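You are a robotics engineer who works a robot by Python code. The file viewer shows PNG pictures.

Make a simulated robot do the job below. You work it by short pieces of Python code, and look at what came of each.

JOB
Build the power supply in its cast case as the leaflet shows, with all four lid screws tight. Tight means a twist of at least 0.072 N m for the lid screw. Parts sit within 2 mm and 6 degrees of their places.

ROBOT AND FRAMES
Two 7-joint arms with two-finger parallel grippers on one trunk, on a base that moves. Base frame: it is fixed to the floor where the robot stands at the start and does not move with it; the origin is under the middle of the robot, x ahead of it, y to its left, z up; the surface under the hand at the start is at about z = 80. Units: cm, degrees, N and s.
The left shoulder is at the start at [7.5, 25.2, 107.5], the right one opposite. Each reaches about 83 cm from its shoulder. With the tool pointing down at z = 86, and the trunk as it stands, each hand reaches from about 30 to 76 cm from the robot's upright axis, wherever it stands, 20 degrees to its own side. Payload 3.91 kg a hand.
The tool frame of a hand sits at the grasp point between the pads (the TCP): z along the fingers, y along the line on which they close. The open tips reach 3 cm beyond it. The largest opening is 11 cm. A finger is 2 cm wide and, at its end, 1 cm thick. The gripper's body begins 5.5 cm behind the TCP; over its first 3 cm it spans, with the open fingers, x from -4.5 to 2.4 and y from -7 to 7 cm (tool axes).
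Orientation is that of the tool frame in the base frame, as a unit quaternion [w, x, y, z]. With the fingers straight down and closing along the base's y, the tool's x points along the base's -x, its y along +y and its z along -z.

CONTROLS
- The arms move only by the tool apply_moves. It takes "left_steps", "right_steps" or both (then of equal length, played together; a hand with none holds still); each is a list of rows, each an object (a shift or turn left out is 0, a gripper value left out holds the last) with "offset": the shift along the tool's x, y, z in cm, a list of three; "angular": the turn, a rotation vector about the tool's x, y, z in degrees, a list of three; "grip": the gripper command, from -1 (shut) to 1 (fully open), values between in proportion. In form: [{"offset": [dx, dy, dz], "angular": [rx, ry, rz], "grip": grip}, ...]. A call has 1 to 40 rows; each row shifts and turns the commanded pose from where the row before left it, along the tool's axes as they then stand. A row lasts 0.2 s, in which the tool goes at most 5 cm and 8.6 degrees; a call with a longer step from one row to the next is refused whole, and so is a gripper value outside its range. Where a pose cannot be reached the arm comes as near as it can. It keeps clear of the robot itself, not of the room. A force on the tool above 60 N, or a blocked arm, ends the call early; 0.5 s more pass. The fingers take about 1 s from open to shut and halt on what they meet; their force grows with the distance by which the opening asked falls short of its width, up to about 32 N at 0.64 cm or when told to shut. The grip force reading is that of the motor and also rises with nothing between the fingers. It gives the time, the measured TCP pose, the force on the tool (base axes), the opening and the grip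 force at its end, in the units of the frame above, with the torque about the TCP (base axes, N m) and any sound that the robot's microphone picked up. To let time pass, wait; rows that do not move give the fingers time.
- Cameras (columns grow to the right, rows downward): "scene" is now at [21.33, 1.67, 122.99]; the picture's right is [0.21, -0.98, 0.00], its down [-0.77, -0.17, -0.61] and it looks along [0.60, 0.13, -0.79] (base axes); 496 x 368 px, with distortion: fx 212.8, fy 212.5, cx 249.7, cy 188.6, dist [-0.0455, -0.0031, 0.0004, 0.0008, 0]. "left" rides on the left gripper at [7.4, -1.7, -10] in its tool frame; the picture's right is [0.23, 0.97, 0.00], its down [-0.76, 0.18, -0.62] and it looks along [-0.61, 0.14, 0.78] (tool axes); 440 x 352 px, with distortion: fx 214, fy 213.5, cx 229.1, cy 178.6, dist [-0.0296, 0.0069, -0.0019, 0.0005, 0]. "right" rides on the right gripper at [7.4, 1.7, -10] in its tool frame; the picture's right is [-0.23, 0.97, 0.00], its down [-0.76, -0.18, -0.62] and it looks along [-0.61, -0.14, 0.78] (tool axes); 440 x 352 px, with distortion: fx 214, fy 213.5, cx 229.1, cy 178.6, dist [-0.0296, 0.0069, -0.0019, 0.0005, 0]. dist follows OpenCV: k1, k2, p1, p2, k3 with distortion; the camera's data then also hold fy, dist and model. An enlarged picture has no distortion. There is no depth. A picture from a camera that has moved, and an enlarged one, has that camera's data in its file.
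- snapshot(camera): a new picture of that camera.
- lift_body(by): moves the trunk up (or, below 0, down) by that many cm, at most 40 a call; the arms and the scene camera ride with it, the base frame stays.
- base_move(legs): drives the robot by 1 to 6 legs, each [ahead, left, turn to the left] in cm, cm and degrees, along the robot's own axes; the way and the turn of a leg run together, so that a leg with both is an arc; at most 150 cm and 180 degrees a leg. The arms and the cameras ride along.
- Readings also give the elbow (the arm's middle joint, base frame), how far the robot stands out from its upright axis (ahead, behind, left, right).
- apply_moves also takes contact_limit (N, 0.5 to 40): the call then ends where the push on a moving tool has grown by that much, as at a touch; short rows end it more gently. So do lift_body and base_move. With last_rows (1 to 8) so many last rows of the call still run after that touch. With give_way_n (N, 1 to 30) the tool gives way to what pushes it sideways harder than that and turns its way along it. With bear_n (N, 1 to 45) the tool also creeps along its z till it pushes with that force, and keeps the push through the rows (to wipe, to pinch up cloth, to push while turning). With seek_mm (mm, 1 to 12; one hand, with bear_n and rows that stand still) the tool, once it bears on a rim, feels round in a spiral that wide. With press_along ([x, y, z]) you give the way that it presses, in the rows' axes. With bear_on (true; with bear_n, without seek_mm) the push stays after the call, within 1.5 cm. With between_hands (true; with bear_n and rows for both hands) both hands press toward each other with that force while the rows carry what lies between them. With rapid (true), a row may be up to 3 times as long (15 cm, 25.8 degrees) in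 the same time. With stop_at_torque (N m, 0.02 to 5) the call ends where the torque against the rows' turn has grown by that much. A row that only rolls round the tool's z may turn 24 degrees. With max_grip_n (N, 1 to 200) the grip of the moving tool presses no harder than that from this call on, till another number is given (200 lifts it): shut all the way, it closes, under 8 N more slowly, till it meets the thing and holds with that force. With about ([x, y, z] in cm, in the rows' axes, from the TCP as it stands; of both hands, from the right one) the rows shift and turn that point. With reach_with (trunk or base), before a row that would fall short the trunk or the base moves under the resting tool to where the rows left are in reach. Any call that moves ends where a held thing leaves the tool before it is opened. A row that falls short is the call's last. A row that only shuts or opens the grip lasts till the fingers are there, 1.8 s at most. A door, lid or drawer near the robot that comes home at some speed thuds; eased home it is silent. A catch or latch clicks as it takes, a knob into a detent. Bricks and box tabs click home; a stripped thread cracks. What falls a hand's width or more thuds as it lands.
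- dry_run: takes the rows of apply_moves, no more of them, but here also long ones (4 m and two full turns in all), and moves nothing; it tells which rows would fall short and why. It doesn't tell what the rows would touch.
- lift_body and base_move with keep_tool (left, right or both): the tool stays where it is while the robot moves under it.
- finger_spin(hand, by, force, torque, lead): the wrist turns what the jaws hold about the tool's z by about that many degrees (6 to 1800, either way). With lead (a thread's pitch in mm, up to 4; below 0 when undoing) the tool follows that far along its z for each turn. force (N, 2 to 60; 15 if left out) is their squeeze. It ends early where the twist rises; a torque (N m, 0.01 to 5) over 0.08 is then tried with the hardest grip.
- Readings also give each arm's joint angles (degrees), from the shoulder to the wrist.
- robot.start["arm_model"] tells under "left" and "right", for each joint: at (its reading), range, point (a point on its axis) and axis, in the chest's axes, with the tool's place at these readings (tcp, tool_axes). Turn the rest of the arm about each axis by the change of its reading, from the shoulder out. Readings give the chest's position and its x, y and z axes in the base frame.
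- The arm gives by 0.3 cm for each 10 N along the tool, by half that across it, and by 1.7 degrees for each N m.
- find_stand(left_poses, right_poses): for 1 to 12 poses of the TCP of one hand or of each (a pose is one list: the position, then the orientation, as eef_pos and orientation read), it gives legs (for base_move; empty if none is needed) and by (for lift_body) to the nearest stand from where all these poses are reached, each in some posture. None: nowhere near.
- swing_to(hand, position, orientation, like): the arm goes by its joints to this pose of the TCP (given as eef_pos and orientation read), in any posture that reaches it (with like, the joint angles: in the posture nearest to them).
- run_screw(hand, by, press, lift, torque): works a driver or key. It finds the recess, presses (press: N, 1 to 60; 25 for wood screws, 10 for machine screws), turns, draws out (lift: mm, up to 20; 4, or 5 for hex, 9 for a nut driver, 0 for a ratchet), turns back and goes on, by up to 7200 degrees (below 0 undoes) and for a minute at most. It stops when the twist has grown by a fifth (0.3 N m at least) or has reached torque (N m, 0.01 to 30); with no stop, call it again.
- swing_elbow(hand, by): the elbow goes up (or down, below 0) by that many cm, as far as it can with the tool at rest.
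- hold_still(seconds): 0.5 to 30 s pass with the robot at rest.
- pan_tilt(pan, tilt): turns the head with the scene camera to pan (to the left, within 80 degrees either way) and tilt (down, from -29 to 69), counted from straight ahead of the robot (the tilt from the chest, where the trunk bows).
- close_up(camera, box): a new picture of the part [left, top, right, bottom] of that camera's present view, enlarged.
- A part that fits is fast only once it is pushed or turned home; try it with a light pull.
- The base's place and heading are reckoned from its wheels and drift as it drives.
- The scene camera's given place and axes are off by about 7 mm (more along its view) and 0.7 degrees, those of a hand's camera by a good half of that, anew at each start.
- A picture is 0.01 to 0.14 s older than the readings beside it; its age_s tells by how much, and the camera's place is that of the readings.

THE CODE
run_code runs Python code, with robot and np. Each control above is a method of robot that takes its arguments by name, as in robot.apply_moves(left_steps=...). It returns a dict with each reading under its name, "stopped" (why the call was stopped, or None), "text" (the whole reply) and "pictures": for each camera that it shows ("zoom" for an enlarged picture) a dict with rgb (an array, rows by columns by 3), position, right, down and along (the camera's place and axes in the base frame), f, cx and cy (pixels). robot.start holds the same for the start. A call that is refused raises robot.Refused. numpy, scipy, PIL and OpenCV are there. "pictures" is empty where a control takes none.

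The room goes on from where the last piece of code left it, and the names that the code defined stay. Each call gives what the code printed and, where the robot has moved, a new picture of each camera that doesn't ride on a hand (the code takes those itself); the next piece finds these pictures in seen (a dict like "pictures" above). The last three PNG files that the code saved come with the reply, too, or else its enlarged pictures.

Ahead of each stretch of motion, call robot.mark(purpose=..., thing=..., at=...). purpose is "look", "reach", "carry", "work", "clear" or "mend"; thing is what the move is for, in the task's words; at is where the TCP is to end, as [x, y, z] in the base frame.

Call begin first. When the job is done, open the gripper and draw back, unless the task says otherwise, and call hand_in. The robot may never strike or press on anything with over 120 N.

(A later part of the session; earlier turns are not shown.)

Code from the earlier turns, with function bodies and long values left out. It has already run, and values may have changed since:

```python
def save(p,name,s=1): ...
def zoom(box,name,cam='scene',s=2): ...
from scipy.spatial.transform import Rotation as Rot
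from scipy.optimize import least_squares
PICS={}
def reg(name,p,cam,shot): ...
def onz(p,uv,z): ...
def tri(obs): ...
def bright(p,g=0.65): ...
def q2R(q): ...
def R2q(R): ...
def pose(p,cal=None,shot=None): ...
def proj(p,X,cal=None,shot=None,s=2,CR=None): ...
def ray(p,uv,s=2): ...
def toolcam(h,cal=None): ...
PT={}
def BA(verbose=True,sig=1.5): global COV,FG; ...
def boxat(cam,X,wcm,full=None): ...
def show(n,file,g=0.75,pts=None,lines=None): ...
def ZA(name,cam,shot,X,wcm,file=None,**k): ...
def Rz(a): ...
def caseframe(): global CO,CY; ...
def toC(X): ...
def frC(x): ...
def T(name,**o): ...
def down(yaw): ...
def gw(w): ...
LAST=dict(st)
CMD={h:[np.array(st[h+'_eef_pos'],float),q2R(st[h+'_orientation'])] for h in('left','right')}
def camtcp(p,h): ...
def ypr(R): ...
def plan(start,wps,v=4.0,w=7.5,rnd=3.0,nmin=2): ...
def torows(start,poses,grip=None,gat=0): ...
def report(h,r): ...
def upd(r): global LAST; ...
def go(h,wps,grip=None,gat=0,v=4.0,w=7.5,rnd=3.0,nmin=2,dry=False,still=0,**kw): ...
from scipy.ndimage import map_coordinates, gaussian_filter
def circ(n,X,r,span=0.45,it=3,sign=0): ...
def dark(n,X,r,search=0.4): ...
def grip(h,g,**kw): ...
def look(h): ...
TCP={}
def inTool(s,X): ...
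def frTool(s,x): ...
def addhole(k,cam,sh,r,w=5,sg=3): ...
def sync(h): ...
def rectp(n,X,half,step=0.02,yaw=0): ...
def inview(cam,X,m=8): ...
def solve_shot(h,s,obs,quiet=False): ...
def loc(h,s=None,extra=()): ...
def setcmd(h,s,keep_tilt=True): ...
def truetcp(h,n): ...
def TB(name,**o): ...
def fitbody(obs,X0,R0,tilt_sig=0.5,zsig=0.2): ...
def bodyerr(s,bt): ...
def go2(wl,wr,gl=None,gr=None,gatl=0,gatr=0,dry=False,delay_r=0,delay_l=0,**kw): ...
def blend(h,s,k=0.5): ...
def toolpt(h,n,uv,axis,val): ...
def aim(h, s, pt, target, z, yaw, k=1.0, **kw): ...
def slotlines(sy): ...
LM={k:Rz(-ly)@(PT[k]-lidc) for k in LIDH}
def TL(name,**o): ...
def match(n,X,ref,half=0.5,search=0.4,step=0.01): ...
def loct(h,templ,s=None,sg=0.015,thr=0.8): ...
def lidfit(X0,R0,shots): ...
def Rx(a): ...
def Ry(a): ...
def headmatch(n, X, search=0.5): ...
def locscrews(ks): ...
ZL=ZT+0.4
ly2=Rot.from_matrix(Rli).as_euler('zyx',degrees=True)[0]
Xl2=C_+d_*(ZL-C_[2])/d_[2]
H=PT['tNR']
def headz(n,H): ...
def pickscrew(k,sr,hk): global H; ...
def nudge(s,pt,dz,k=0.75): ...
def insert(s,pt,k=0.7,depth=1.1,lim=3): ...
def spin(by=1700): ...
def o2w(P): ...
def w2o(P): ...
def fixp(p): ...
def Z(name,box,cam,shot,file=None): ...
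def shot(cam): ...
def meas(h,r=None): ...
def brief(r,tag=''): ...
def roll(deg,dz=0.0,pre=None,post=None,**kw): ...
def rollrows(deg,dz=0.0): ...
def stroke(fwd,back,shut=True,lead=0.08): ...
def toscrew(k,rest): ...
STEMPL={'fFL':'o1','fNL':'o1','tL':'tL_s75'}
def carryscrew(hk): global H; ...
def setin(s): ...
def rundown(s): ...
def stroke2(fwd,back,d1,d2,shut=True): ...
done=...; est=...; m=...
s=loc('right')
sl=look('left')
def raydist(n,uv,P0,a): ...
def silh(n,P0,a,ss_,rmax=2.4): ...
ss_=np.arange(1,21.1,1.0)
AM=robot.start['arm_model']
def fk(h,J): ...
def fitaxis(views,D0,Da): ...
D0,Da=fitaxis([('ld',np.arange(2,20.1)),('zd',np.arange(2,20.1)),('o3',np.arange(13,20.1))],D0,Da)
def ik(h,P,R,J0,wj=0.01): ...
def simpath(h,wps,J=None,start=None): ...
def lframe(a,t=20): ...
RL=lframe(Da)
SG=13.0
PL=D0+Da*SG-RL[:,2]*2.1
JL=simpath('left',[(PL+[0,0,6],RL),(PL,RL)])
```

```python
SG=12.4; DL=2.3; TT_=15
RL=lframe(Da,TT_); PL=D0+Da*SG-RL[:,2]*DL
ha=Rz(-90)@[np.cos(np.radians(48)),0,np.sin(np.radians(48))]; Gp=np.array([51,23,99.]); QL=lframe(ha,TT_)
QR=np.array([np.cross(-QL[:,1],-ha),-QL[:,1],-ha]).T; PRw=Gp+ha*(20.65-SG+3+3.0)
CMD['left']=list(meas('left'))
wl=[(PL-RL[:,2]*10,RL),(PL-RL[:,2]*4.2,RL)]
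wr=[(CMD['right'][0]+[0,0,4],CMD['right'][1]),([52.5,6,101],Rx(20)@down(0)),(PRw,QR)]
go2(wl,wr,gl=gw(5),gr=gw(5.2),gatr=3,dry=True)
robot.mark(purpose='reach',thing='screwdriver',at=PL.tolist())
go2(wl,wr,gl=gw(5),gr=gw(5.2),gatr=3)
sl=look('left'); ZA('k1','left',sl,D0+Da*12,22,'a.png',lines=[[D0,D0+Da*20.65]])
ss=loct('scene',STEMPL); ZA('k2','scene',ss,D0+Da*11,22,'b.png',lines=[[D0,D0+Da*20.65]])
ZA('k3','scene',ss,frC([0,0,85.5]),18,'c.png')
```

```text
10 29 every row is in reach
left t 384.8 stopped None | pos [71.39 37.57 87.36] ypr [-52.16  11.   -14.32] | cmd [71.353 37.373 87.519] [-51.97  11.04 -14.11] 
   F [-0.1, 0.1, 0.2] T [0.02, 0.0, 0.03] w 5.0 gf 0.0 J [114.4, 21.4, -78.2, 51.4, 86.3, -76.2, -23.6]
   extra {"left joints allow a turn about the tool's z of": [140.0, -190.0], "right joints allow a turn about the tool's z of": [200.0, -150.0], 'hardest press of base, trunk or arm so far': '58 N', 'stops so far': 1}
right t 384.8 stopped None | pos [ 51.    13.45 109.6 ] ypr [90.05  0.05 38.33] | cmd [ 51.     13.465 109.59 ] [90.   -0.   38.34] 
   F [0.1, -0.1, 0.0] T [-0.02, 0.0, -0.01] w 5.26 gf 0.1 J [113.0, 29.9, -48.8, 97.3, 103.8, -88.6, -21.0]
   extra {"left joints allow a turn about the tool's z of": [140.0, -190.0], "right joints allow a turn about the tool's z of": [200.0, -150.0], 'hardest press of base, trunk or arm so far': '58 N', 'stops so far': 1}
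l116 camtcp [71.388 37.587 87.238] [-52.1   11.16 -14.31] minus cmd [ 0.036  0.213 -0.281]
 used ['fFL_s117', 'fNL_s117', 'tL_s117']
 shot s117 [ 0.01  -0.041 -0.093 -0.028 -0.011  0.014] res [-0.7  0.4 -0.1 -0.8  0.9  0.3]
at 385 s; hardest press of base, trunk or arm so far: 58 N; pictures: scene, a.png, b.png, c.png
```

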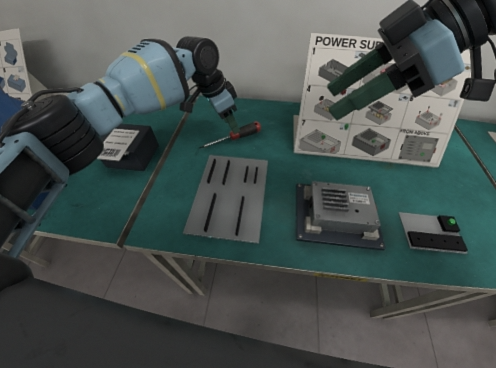

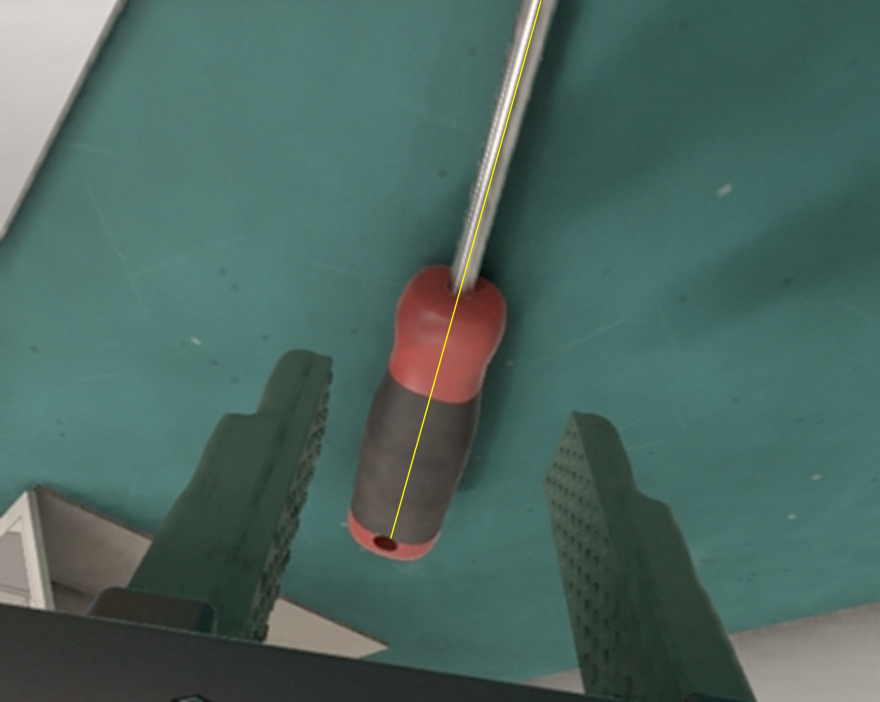

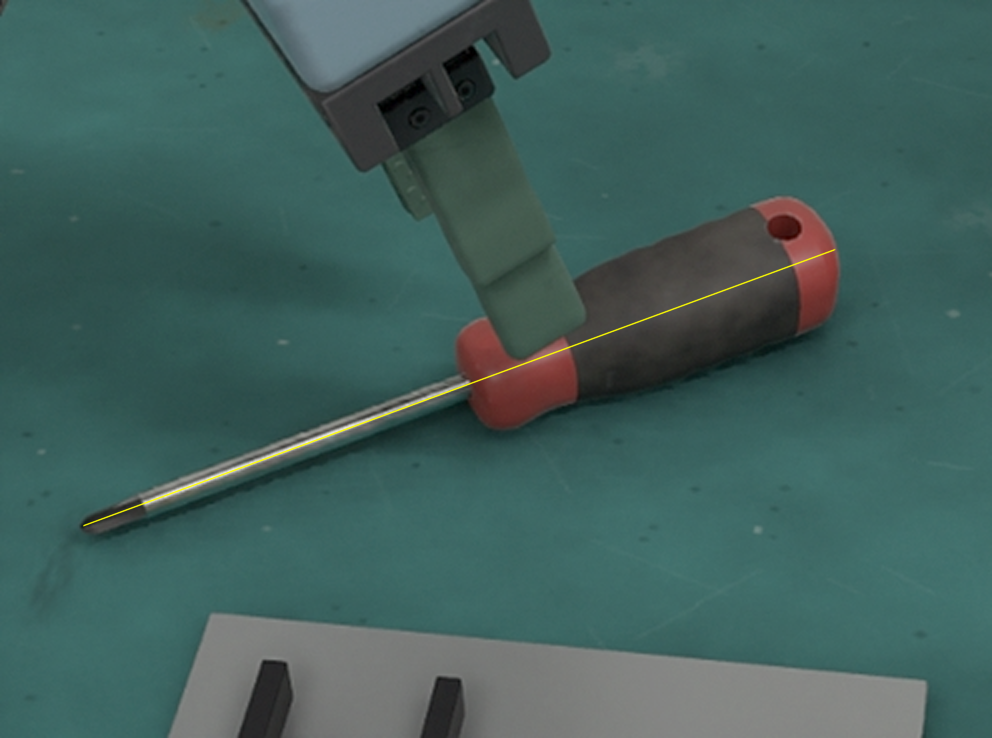

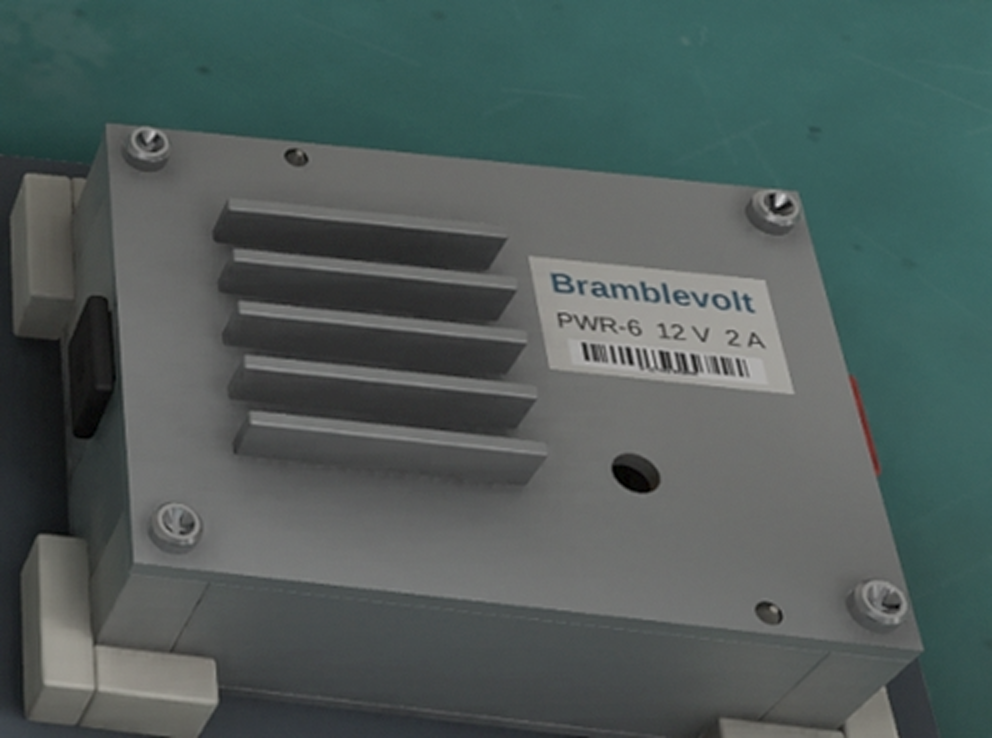

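```python
CMD['left'][0]=CMD['left'][0]+0.6*((TCP[sl][0]+meas('left')[0])/2-CMD['left'][0])
go('left',[(PL,RL)],v=1.2,contact_limit=6)
grip('left',-1,max_grip_n=200)
sl=look('left'); PLg=(TCP[sl][0]+meas('left')[0])/2; RLg=TCP[sl][1]
ZA('k1','left',sl,D0+Da*12,16,'a.png',lines=[[D0,D0+Da*20.65]])
ss=loct('scene',STEMPL); ZA('k2','scene',ss,D0+Da*11,22,'b.png',lines=[[D0,D0+Da*20.65]])
drvL=(inTool(sl,D0),TCP[sl][1].T@Da); print(drvL)
```

```text
left t 386.9 stopped None | pos [72.25 36.18 83.47] ypr [-52.16  11.   -14.32] | cmd [72.162 36.339 83.53 ] [-51.97  11.04 -14.11] 
   F [-0.1, 0.1, 0.2] T [0.03, -0.01, 0.02] w 5.0 gf 0.0 J [111.4, 17.3, -78.1, 45.2, 85.0, -72.9, -26.2]
   extra {"left joints allow a turn about the tool's z of": [140.0, -200.0], 'hardest press of base, trunk or arm so far': '58 N', 'stops so far': 1}
left t 387.7 stopped None | pos [72.26 36.2  83.48] ypr [-52.16  11.   -14.32] | cmd [72.162 36.339 83.53 ] [-51.97  11.04 -14.11] 
   F [0.0, 0.1, 0.5] T [-0.03, -0.01, 0.03] w 2.78 gf 32.5 J [111.4, 17.3, -78.1, 45.2, 84.9, -72.9, -26.2]
   extra {'left_mean force': [0.39, 0.06, 0.13], 'right_mean force': [-0.04, 0.15, -0.3], "left joints allow a turn about the tool's z of": [140.0, -200.0], 'hardest press of base, trunk or arm so far': '58 N', 'stops so far': 1}
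l118 camtcp [72.178 36.267 83.459] [-52.01  11.25 -14.3 ] minus cmd [ 0.016 -0.072 -0.071]
 used ['fFL_s119', 'fNL_s119', 'tL_s119']
 shot s119 [-0.011 -0.034 -0.088 -0.022  0.006  0.012] res [-0.4  0.3 -0.3 -0.4  0.7  0.1]
(array([12.013,  0.019, -1.06 ]), array([-0.965,  0.001,  0.264]))
at 388 s; hardest press of base, trunk or arm so far: 58 N; pictures: scene, a.png, b.png
```

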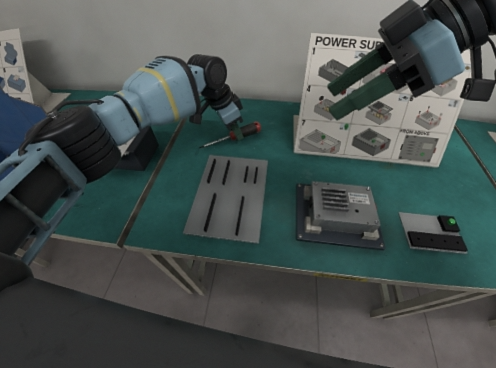

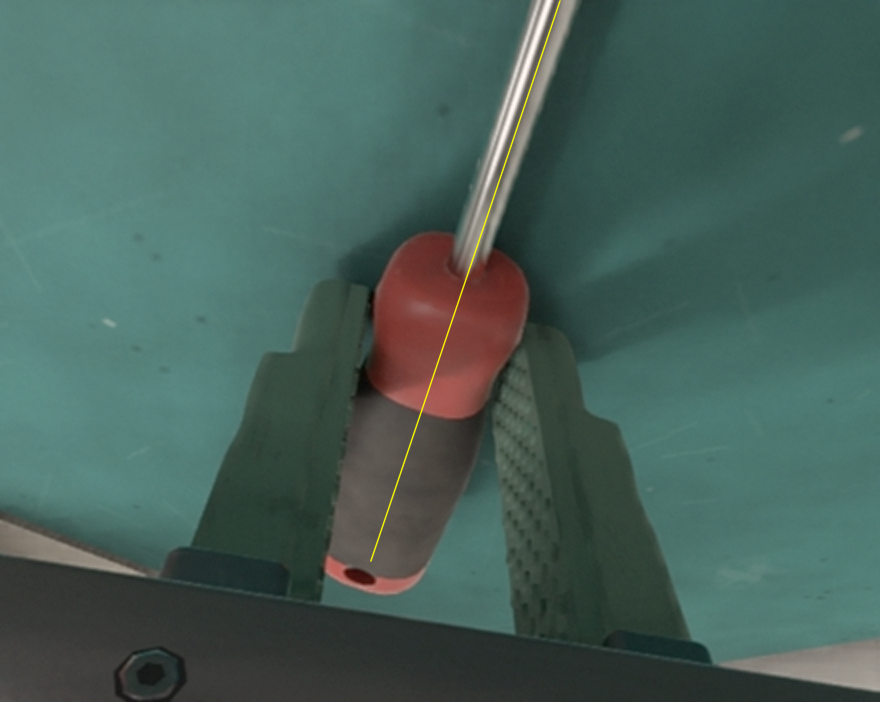

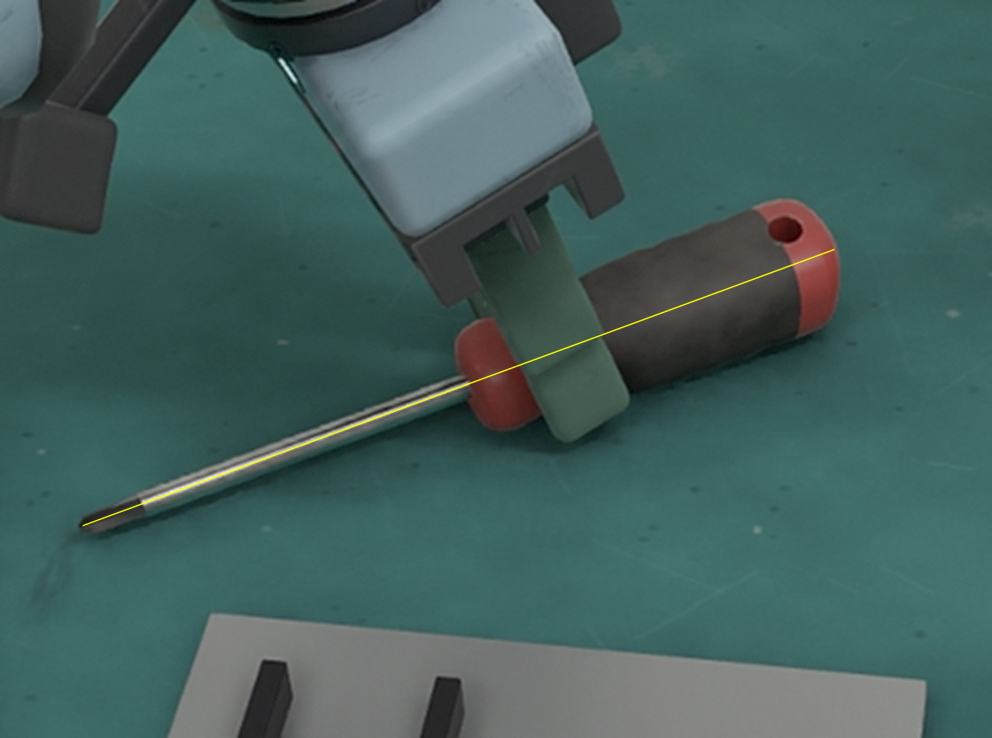

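```python
PH=Gp-QL[:,2]*DL
W=[(PL+[-0.5,0,6],RL),(PH-ha*3,QL),(PH,QL)]
print('lowest tip',min((P+R@drvL[0])[2] for P,R in plan(CMD['left'],W)[2:]))
go('left',W,dry=True)
robot.mark(purpose='carry',thing='screwdriver',at=PH.tolist())
go('left',W,v=3,w=6,still=1)
sl=look('left'); sr=look('right'); ss=loct('scene',STEMPL)
T0=frTool(sl,drvL[0]); Ta=TCP[sl][1]@drvL[1]; print(T0,Ta,ha)
ax=[[T0,T0+Ta*20.65]]; rax=[[frTool(sr,[0,0,-3]),frTool(sr,[0,0,3])]]
ZA('k4','scene',ss,T0+Ta*14,32,'a.png',lines=ax+rax)
ZA('k5','right',sr,T0+Ta*12,18,'b.png',lines=ax+rax)
ZA('k6','left',sl,T0+Ta*14,22,'c.png',lines=ax+rax)
```

```text
lowest tip 86.60836809151583
13 every row is in reach
left t 391.1 stopped None | pos [ 50.95  25.   100.15] ypr [-90.04  -0.07 -51.05] | cmd [ 51.     25.049 100.044] [-90.     0.   -51.05] 
   F [-0.2, -0.7, -1.0] T [0.02, 0.02, 0.01] w 2.78 gf 32.0 J [98.9, 40.5, -57.7, 105.3, 112.0, -56.9, -36.7]
   extra {"left joints allow a turn about the tool's z of": [140.0, -240.0], 'hardest press of base, trunk or arm so far': '58 N', 'stops so far': 1}
l120 camtcp [50.994 24.974 99.956] [-90.07  -0.03 -51.07] minus cmd [-0.006 -0.076 -0.088]
r121 camtcp [ 51.002  13.574 109.673] [89.92  0.13 38.44] minus cmd [0.002 0.109 0.084]
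 used ['fFL_s122', 'fNL_s122', 'tL_s122']
 shot s122 [ 0.011 -0.032 -0.102 -0.011 -0.013  0.019] res [-0.7  0.2 -0.  -0.7  0.8  0.4]
[51.031 31.363 89.728] [-0.001 -0.672  0.74 ] [ 0.    -0.669  0.743]
at 391 s; hardest press of base, trunk or arm so far: 58 N; pictures: scene, a.png, b.png, c.png
```

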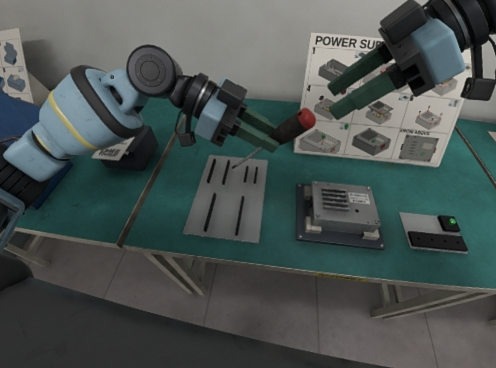

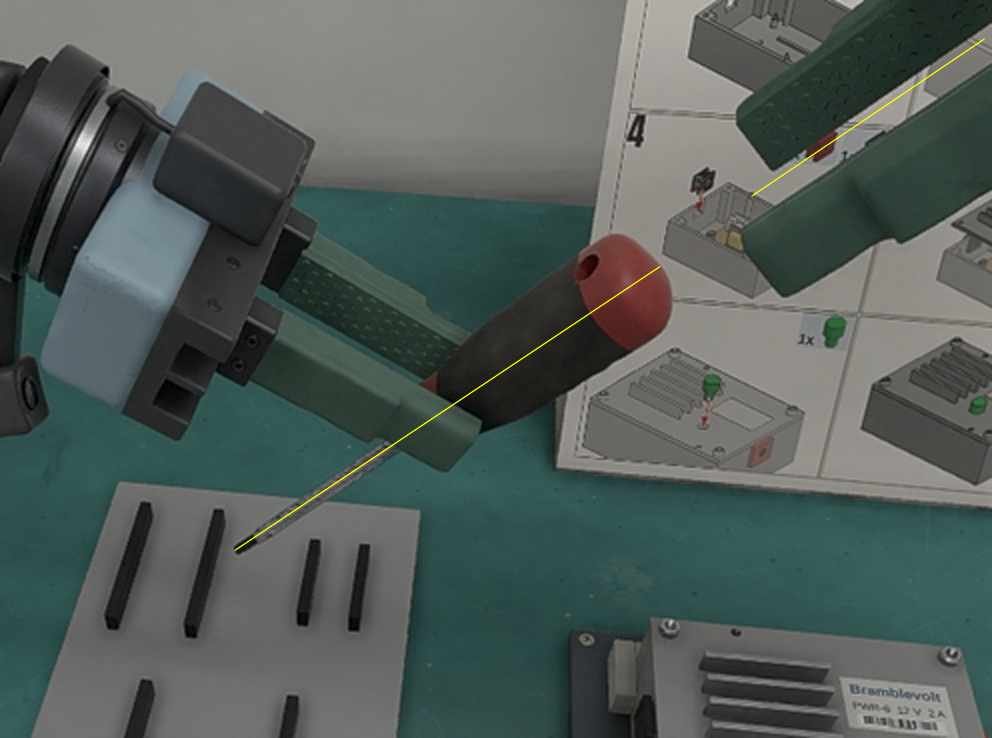

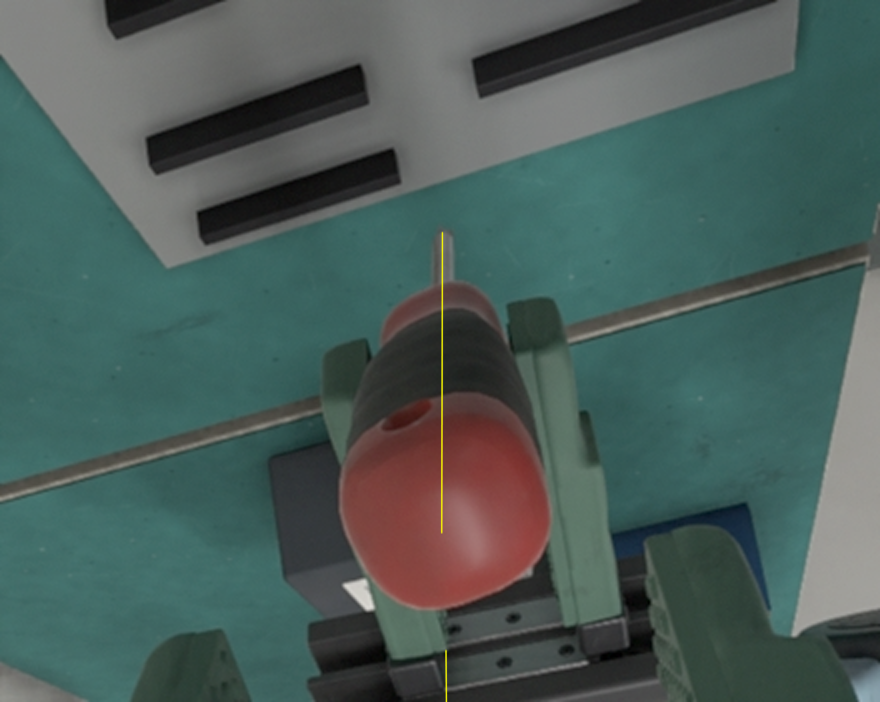

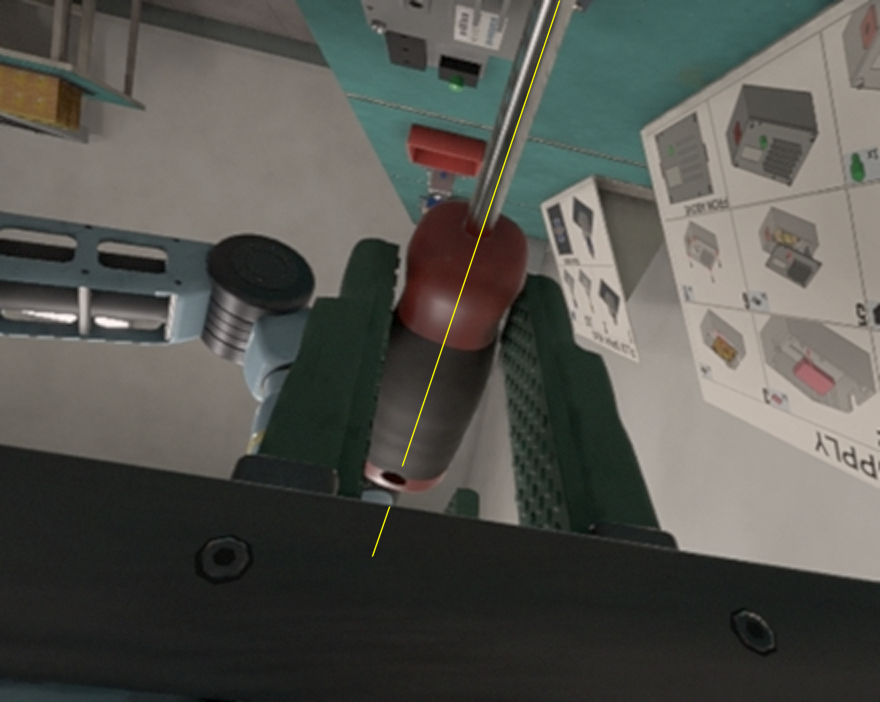

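```python
print(inTool(sr,T0),inTool(sr,T0+Ta*20.65))
PRg=T0+Ta*17.4
CMD['right']=[(TCP[sr][0]+meas('right')[0]+CMD['right'][0])/3,CMD['right'][1]]
robot.mark(purpose='reach',thing='screwdriver',at=PRg.tolist())
go('right',[(PRg,QR)],v=2.0,still=1)
sl=look('left'); sr=look('right'); ss=loct('scene',STEMPL)
rax=[[frTool(sr,[0,0,-3]),frTool(sr,[0,0,17.4])]]
ZA('k4','scene',ss,T0+Ta*11,24,'a.png',lines=rax)
ZA('k5','right',sr,T0+Ta*5,12,'b.png',lines=rax)
ZA('k6','scene',ss,T0+Ta*1,6,'c.png',lines=rax)
print(inTool(sr,T0),inTool(sr,T0+Ta*20.65))
```

```text
[ 0.187  0.031 26.726] [ 0.229 -0.001  6.076]
right t 392.9 stopped None | pos [ 51.12  19.69 102.72] ypr [89.97  0.08 38.36] | cmd [ 51.019  19.665 102.608] [90.   -0.   38.34] 
   F [0.5, -0.3, -0.1] T [-0.01, -0.02, 0.0] w 5.26 gf 0.0 J [107.7, 24.6, -55.2, 99.1, 95.4, -80.5, -19.2]
   extra {"right joints allow a turn about the tool's z of": [190.0, -150.0], 'hardest press of base, trunk or arm so far': '58 N', 'stops so far': 1}
l123 camtcp [51.009 25.005 99.941] [-90.05  -0.02 -51.08] minus cmd [ 0.009 -0.044 -0.104]
r124 camtcp [ 50.913  19.863 102.655] [89.98 -0.   38.38] minus cmd [-0.106  0.198  0.047]
 used ['fFL_s125', 'fNL_s125', 'tL_s125']
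 shot s125 [ 0.004 -0.037 -0.098 -0.02  -0.007 -0.001] res [-0.6  0.3 -0.1 -0.5  0.8  0.2]
[ 0.122 -0.119 17.302] [ 0.189 -0.103 -3.348]
at 393 s; hardest press of base, trunk or arm so far: 58 N; pictures: scene, a.png, b.png, c.png
```

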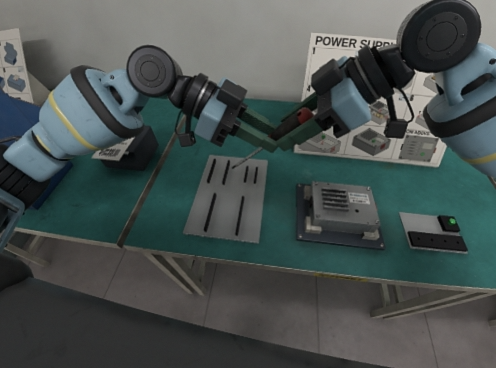

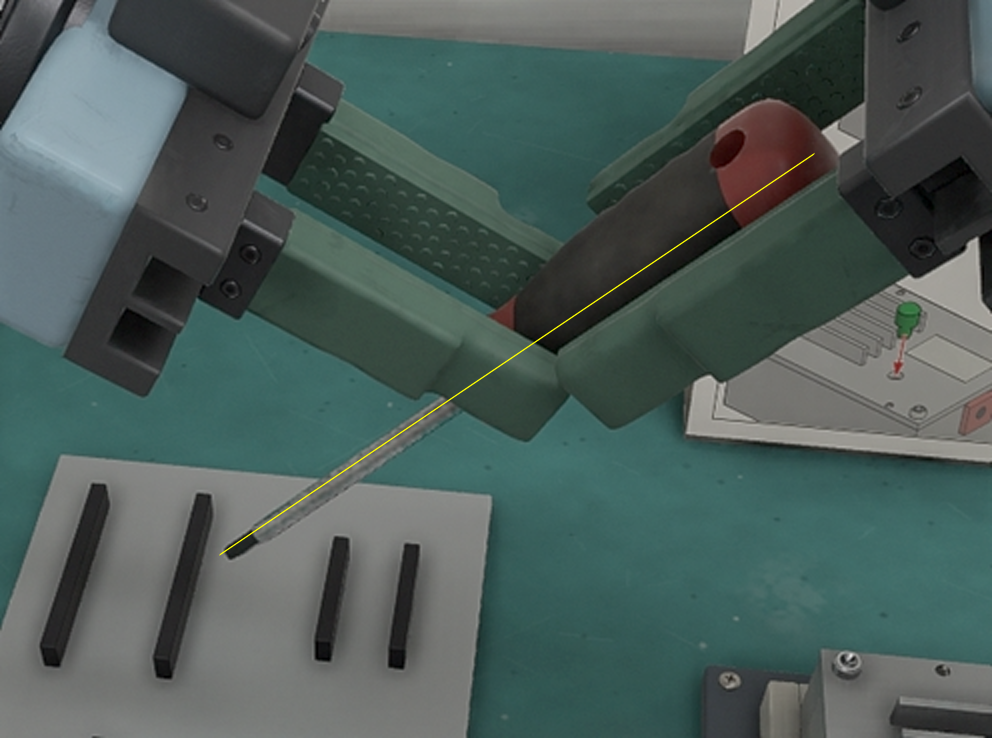

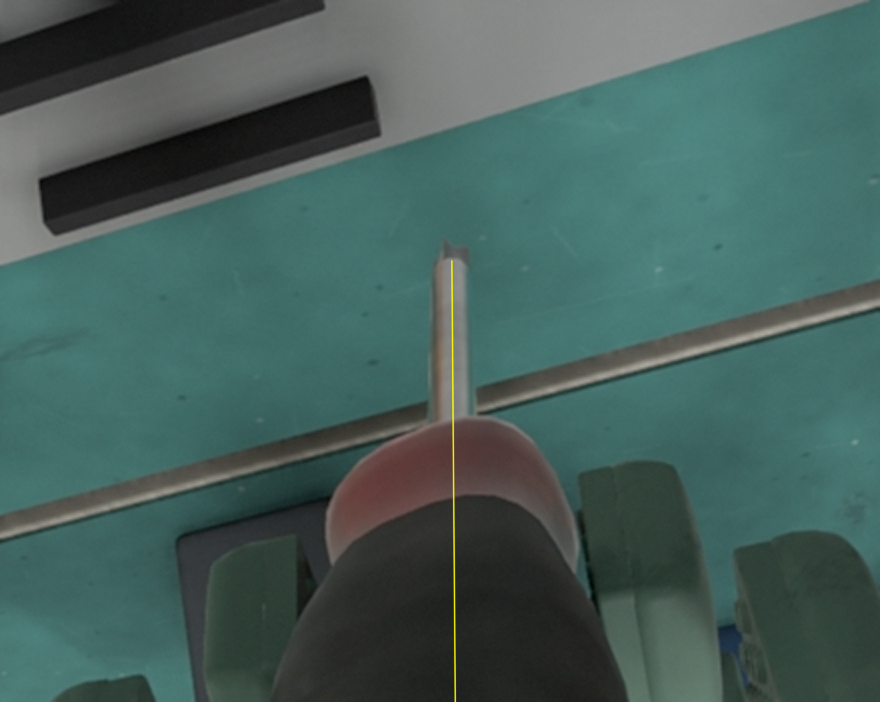

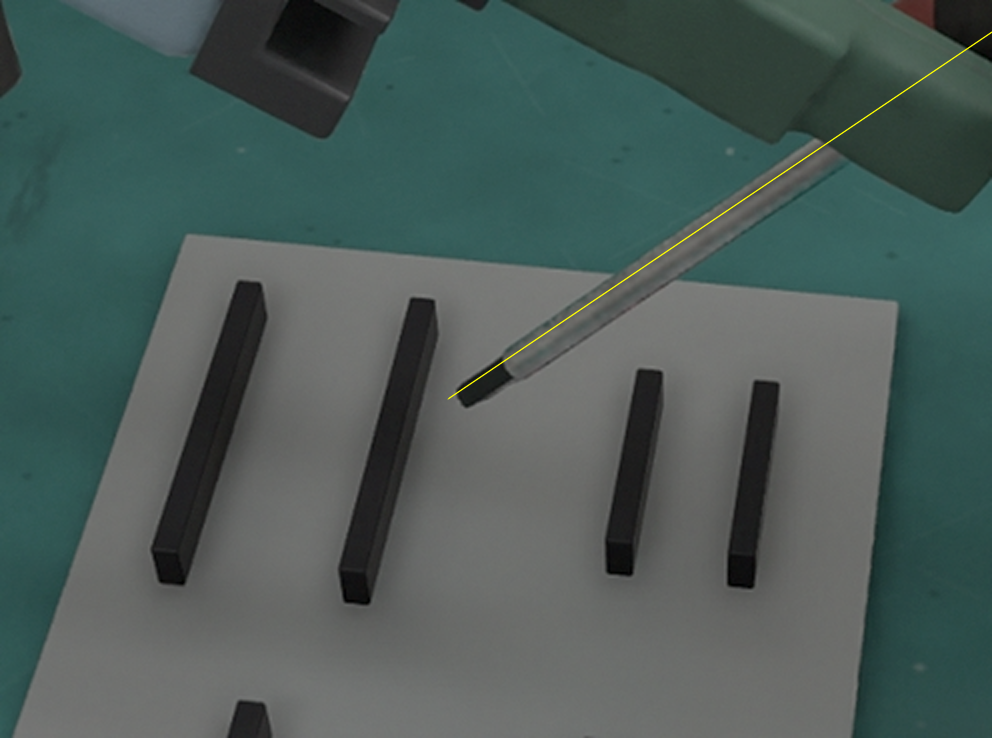

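```python
go('right',[(CMD['right'][0]+QR[:,0]*0.09,QR)],v=0.3,grip=-1,max_grip_n=200,still=3)
print(LAST['left_ft_force'],LAST['left_width'])
sr=look('right'); ZA('k5','right',sr,T0+Ta*5,12,'b.png',lines=[[frTool(sr,[0,0,-3]),frTool(sr,[0,0,17.4])]])
ss=loct('scene',STEMPL); ZA('k4','scene',ss,T0+Ta*11,24,'a.png')
HANDOVER=dict(left=[a.copy() for a in CMD['left']],right=[a.copy() for a in CMD['right']])
```

```text
right t 394.5 stopped None | pos [ 51.12  19.66 102.7 ] ypr [89.97  0.08 38.36] | cmd [ 51.019  19.598 102.547] [90.    0.   38.34] 
   F [-0.6, -0.7, 1.8] T [0.02, 0.01, -0.02] w 3.3 gf 31.9 J [107.6, 24.6, -55.2, 99.1, 95.4, -80.5, -19.2]
   extra {'left_mean force': [0.31, -0.07, -1.91], 'right_mean force': [-0.4, -0.12, 1.33], "right joints allow a turn about the tool's z of": [190.0, -150.0], 'hardest press of base, trunk or arm so far': '58 N', 'stops so far': 1}
[-0.9, 0.1, -1.8] 2.78
r126 camtcp [ 50.914  19.834 102.634] [89.97 -0.01 38.42] minus cmd [-0.104  0.237  0.087]
 used ['fFL_s127', 'fNL_s127', 'tL_s127']
 shot s127 [ 0.023 -0.039 -0.108 -0.029 -0.024  0.003] res [-1.   0.3  0.  -0.9  1.   0.5]
at 395 s; hardest press of base, trunk or arm so far: 58 N; pictures: scene, b.png, a.png
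```

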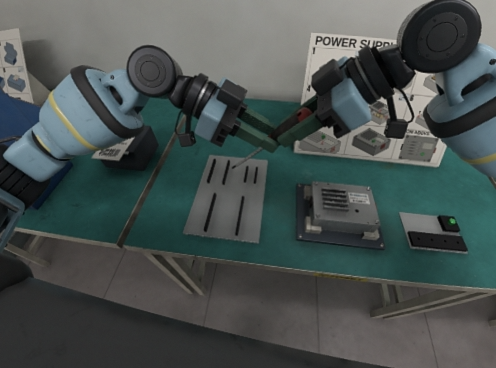

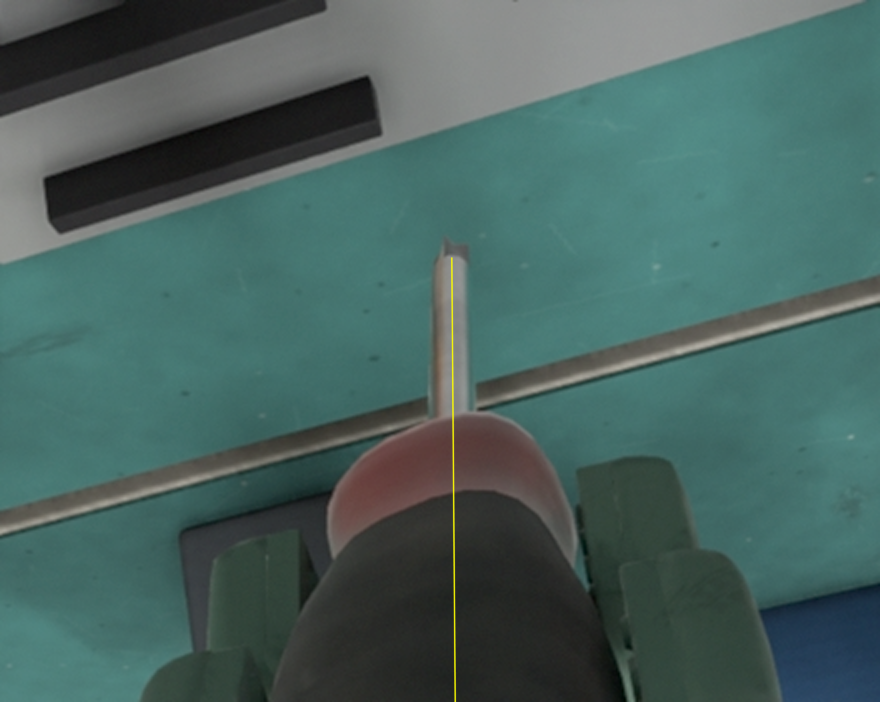

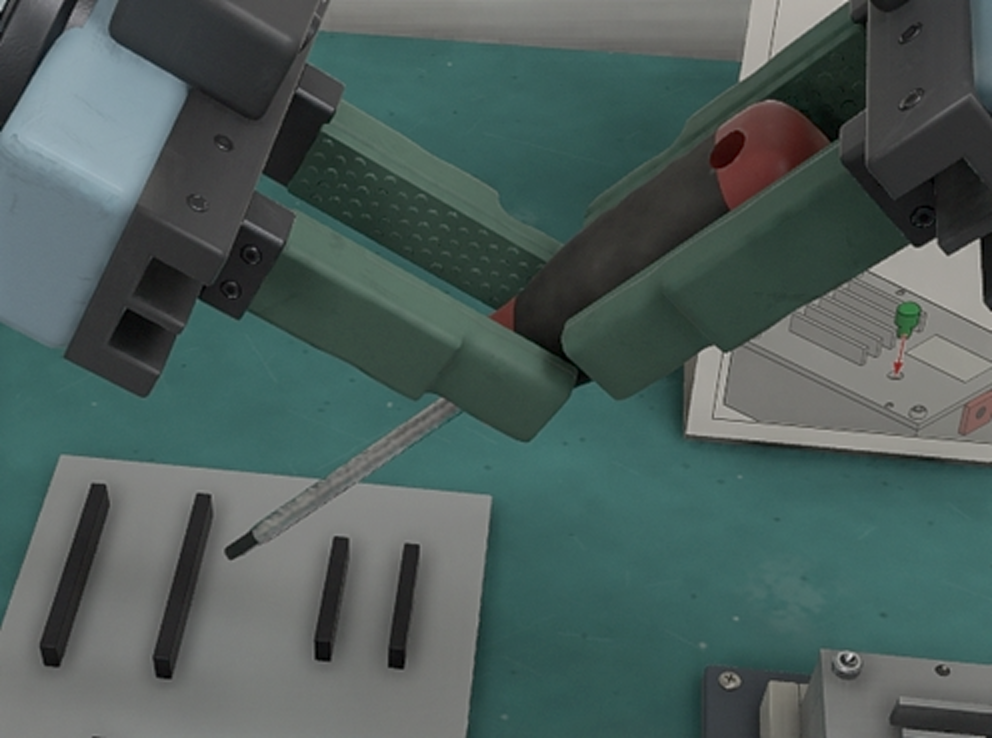

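```python
robot.mark(purpose='clear',thing='screwdriver',at=[50.5,32,99])
grip('left',gw(6))
PARK=(np.array([50.5,33,99.5]),Rx(-52)@down(-90))
go('left',[(PH-QL[:,2]*4,QL),(PH-QL[:,2]*8.5,Rx(-54)@down(-90))],v=2.5)
sr=look('right'); ZA('k5','right',sr,frTool(sr,[0,0,12.4]),12,'b.png',lines=[[frTool(sr,[0,0,-3]),frTool(sr,[0,0,17.4])]])
r=upd(robot.lift_body(by=9,keep_tool='both')); print(r['text'])
```

```text
left t 395.3 stopped None | pos [ 50.97  25.02 100.13] ypr [-90.08  -0.14 -51.02] | cmd [ 51.     25.049 100.044] [-90.     0.   -51.05] 
   F [1.2, 0.5, 0.6] T [0.01, -0.03, 0.02] w 6.03 gf 0.1 J [98.8, 40.5, -57.8, 105.3, 111.9, -56.9, -36.7]
   extra {'left_mean force': [0.21, 0.13, -0.58], 'right_mean force': [-0.13, -0.14, 0.24], "left joints allow a turn about the tool's z of": [140.0, -240.0], 'hardest press of base, trunk or arm so far': '58 N', 'stops so far': 1}
left t 396.9 stopped None | pos [ 50.94  32.74 103.96] ypr [-89.97  -0.14 -46.4 ] | cmd [ 51.     32.623 103.903] [-90.     0.   -46.35] 
   F [-0.3, -0.1, -0.4] T [0.02, -0.03, 0.0] w 6.03 gf 0.2 J [105.5, 48.0, -55.3, 103.9, 116.8, -70.4, -36.6]
   extra {"left joints allow a turn about the tool's z of": [140.0, -240.0], 'hardest press of base, trunk or arm so far': '58 N', 'stops so far': 1}
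r128 camtcp [ 50.995  19.646 102.621] [89.92  0.03 38.3 ] minus cmd [-0.024  0.048  0.073]
t: 399.0
left_eef_pos: [50.95, 32.67, 103.87]
left_orientation: [0.322, 0.628, 0.631, -0.322]
left_ft_force: [-0.2, 0.9, 0.0]
left_torque: [-0.01, -0.01, 0.01]
left_width: 6.03
left_finger_force: 0.1
left_joint angles: [90.7, 48.1, -61.6, 100.7, 114.6, -63.5, -47.3]
left_elbow: [28.66, 68.49, 108.66]
right_eef_pos: [50.95, 19.76, 102.58]
right_orientation: [0.253, -0.66, 0.661, 0.252]
right_ft_force: [-0.4, 0.5, 1.0]
right_torque: [-0.03, -0.02, 0.02]
right_width: 3.3
right_finger_force: 32.5
right_joint angles: [92.4, 26.2, -61.1, 96.6, 91.2, -72.7, -27.3]
right_elbow: [34.85, -17.16, 106.81]
trunk travel left (down, up): [-42.9, 8.5]
robot x, y, heading: [0.06, 20.43, 0.1]
stands out: [56.7, 28.0, 56.0, 45.1]
chest position: [3.63, 20.21, 117.56]
chest axes: [[0.9161, -0.0022, -0.4009], [0.0024, 1.0, 0.0], [0.4009, -0.001, 0.9161]]
head pan, tilt: [12.1, 52.2]
hardest press of base, trunk or arm so far: 58 N
stops so far: 1
at 399 s; hardest press of base, trunk or arm so far: 58 N; pictures: scene, b.png
```

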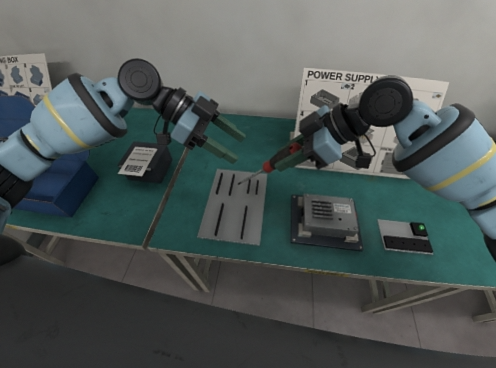

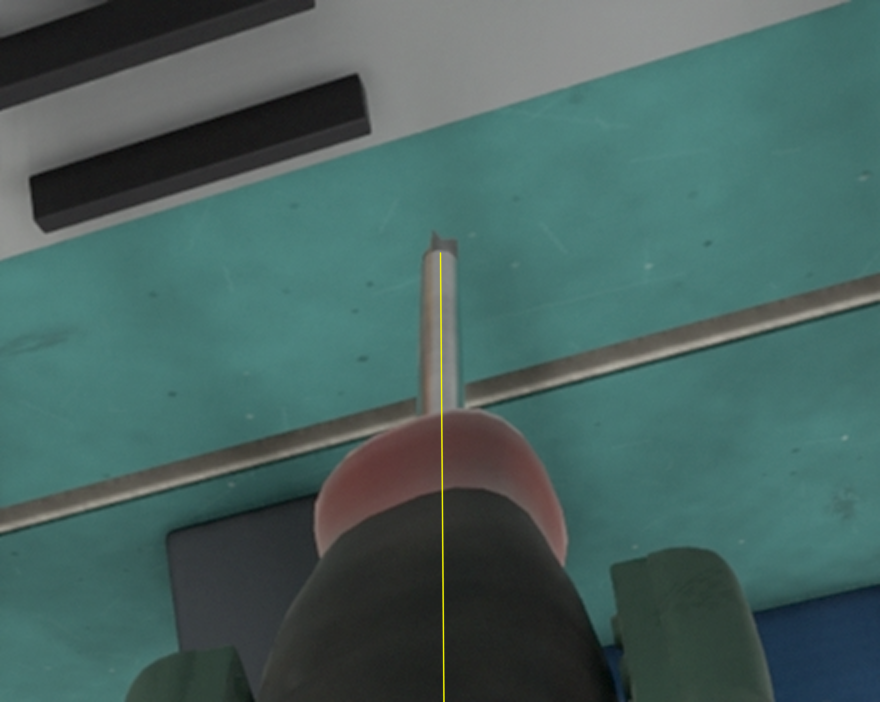

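```python
HT=ZL+0.39; dp=np.array([0.1,0.0,17.3]); H=PT['tFL']
CMD['right'][0]=(CMD['right'][0]+meas('right')[0])/2
Q=down(90); q=np.array([H[0],H[1],HT+1.3])-Q@dp
W=[(q+[0,0,1.2],Q),(q,Q)]
print('lowest tip',[round((P+R@dp)[2],1) for P,R in plan(CMD['right'],W,rnd=1)])
go('right',W,dry=True)
robot.mark(purpose='carry',thing='screwdriver',at=q.tolist())
go('right',W,v=2.5,w=6,rnd=1,still=2)
HEADS=['tFL','tNR','tFR','tNL']
PT['pF']=Xl2+Rz(ly2)@(LM['lidp1']*[1,1,0]); PT['pN']=Xl2+Rz(ly2)@(LM['lidp2']*[1,1,0])
def views():
    sr=look('right'); sl=look('left'); ss=shot('scene')
    P=[PT[k]+[0,0,.39] for k in HEADS]+[PT['tL'],PT['pF'],PT['pN'],frTool(sr,dp)]
    ZA('v1','right',sr,H+[0,0,1],5,'a.png',pts=P); ZA('v2','left',sl,H+[0,0,1],5,'b.png',pts=P); ZA('v3','scene',ss,H+[0,0,1],5,'c.png',pts=P)
    return sr,sl,ss
sr,sl,ss=views()
```

```text
lowest tip [np.float64(89.4), np.float64(88.9), np.float64(88.3), np.float64(88.0), np.float64(87.8), np.float64(87.9), np.float64(88.2), np.float64(88.1), np.float64(87.2)]
9 every row is in reach
right t 401.6 stopped None | pos [ 54.06  12.64 104.45] ypr [90.    0.16  0.16] | cmd [ 53.846  12.567 104.482] [90.  0.  0.] 
   F [0.1, -0.5, -1.2] T [0.0, 0.02, 0.01] w 3.3 gf 31.8 J [114.2, 19.1, -79.5, 82.9, 89.2, -100.4, -26.3]
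   extra {'left_mean force': [0.2, -0.05, 0.6], 'right_mean force': [0.32, 0.57, -1.29], "right joints allow a turn about the tool's z of": [200.0, -140.0], 'hardest press of base, trunk or arm so far': '58 N', 'stops so far': 1}
r129 camtcp [ 53.984  12.445 104.409] [89.97  0.28  0.32] minus cmd [ 0.138 -0.122 -0.073]
l130 camtcp [ 51.039  32.773 103.849] [-89.87   0.15 -46.4 ] minus cmd [ 0.039  0.15  -0.054]
at 402 s; hardest press of base, trunk or arm so far: 58 N; pictures: scene, a.png, b.png, c.png
```

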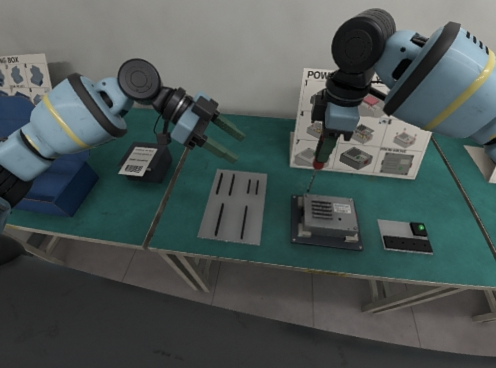

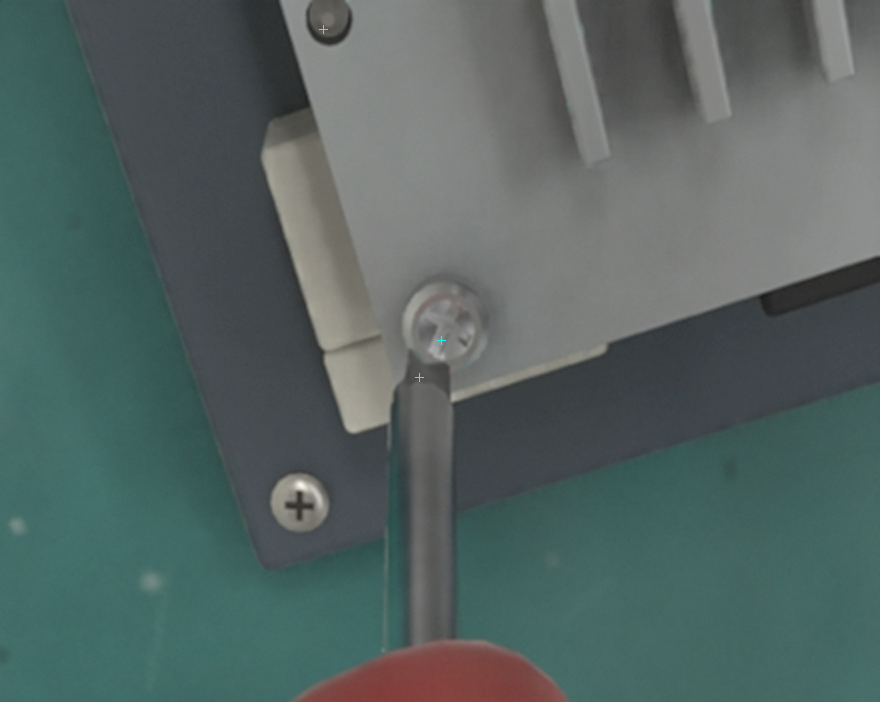

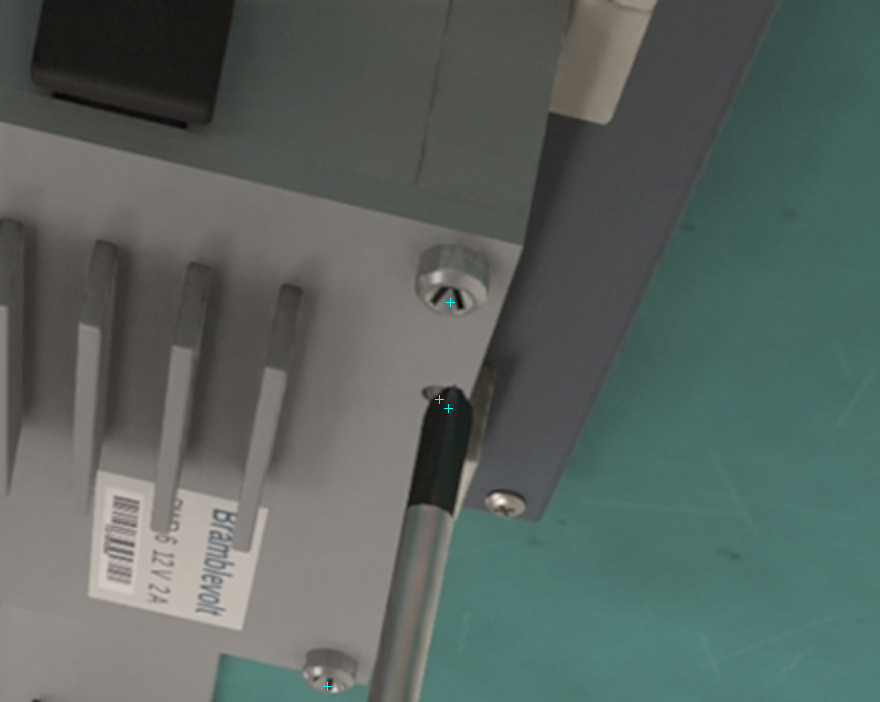

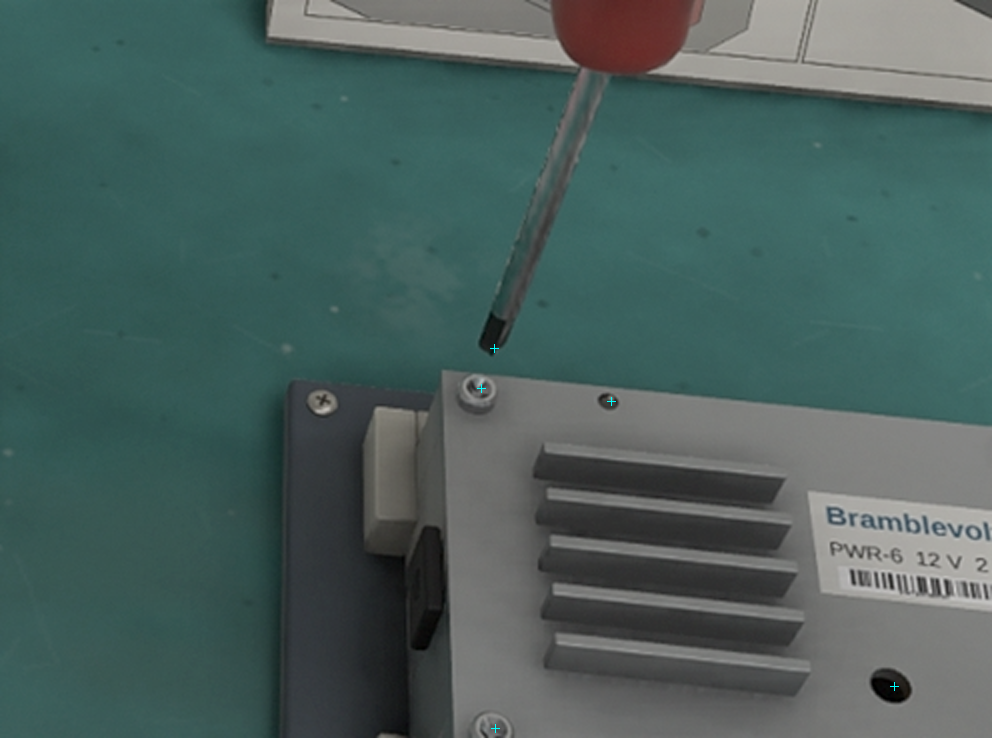

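```python
A=np.array
solve_shot('right',sr,[('v1',A([329,18.5]),PT['pF'],.015),('v1',A([299,505]),PT['fFL'],.02),('v1',A([446,330]),H+[0,0,.39],.015)])
solve_shot('left',sl,[('v2',A([451,297]),H+[0,0,.39],.015),('v2',A([328,682]),PT['tFR']+[0,0,.39],.02),('v2',A([505,510]),PT['fFR'],.03)])
solve_shot('scene',ss,[('v3',A([478,387]),H+[0,0,.39],.015),('v3',A([890,686]),PT['tL'],.015),('v3',A([608,401]),PT['pF'],.015),('v3',A([323,400]),PT['fFL'],.02)])
X=T('tip',v1=(424,366),v2=(453,393),v3=(490,349)); dp=inTool(sr,X); print(dp,X-H)
for n in ('v1','v2','v3'): PICS['ref_'+n]=PICS[n]
for k in ('tL','pN','pF','fFL','fFR','fNL','fNR'):
    if inview('scene',PT[k]): ZA('refs_'+k,'scene',ss,PT[k],5)
STEMPL={k:'refs_'+k for k in ('tL','fFL','fNL','pF')}
```

```text
shot r129 [-0.017  0.07  -0.017 -0.071 -0.083 -0.021] res [-0.1 -0.1 -0.6  0.2  0.5 -0. ]
 true TCP [ 54.031  12.492 104.476] [89.93  0.38  0.37] minus cmd [ 0.184 -0.075 -0.006]
 shot l130 [ 0.005  0.086  0.017  0.047 -0.013 -0.019] res [ 0.2  0.2 -0.4  0.5  0.3 -1.3]
 true TCP [ 51.058  32.761 103.925] [-89.89   0.11 -46.38] minus cmd [0.058 0.138 0.022]
 shot s131 [ 0.049  0.03  -0.015  0.005  0.007 -0.06 ] res [ 0.1  1.3  0.2 -0.6  0.3  0.3 -0.7 -1.2]
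tip [54.098 12.461 87.001] case [ 4.546  6.012 87.001] [0.013, 0.012, 0.019]
[ 0.143  0.048 17.474] [ 0.251 -0.005  1.509]
at 402 s; hardest press of base, trunk or arm so far: 58 N; pictures: 942_zoom.png, 943_zoom.png, 944_zoom.png
```

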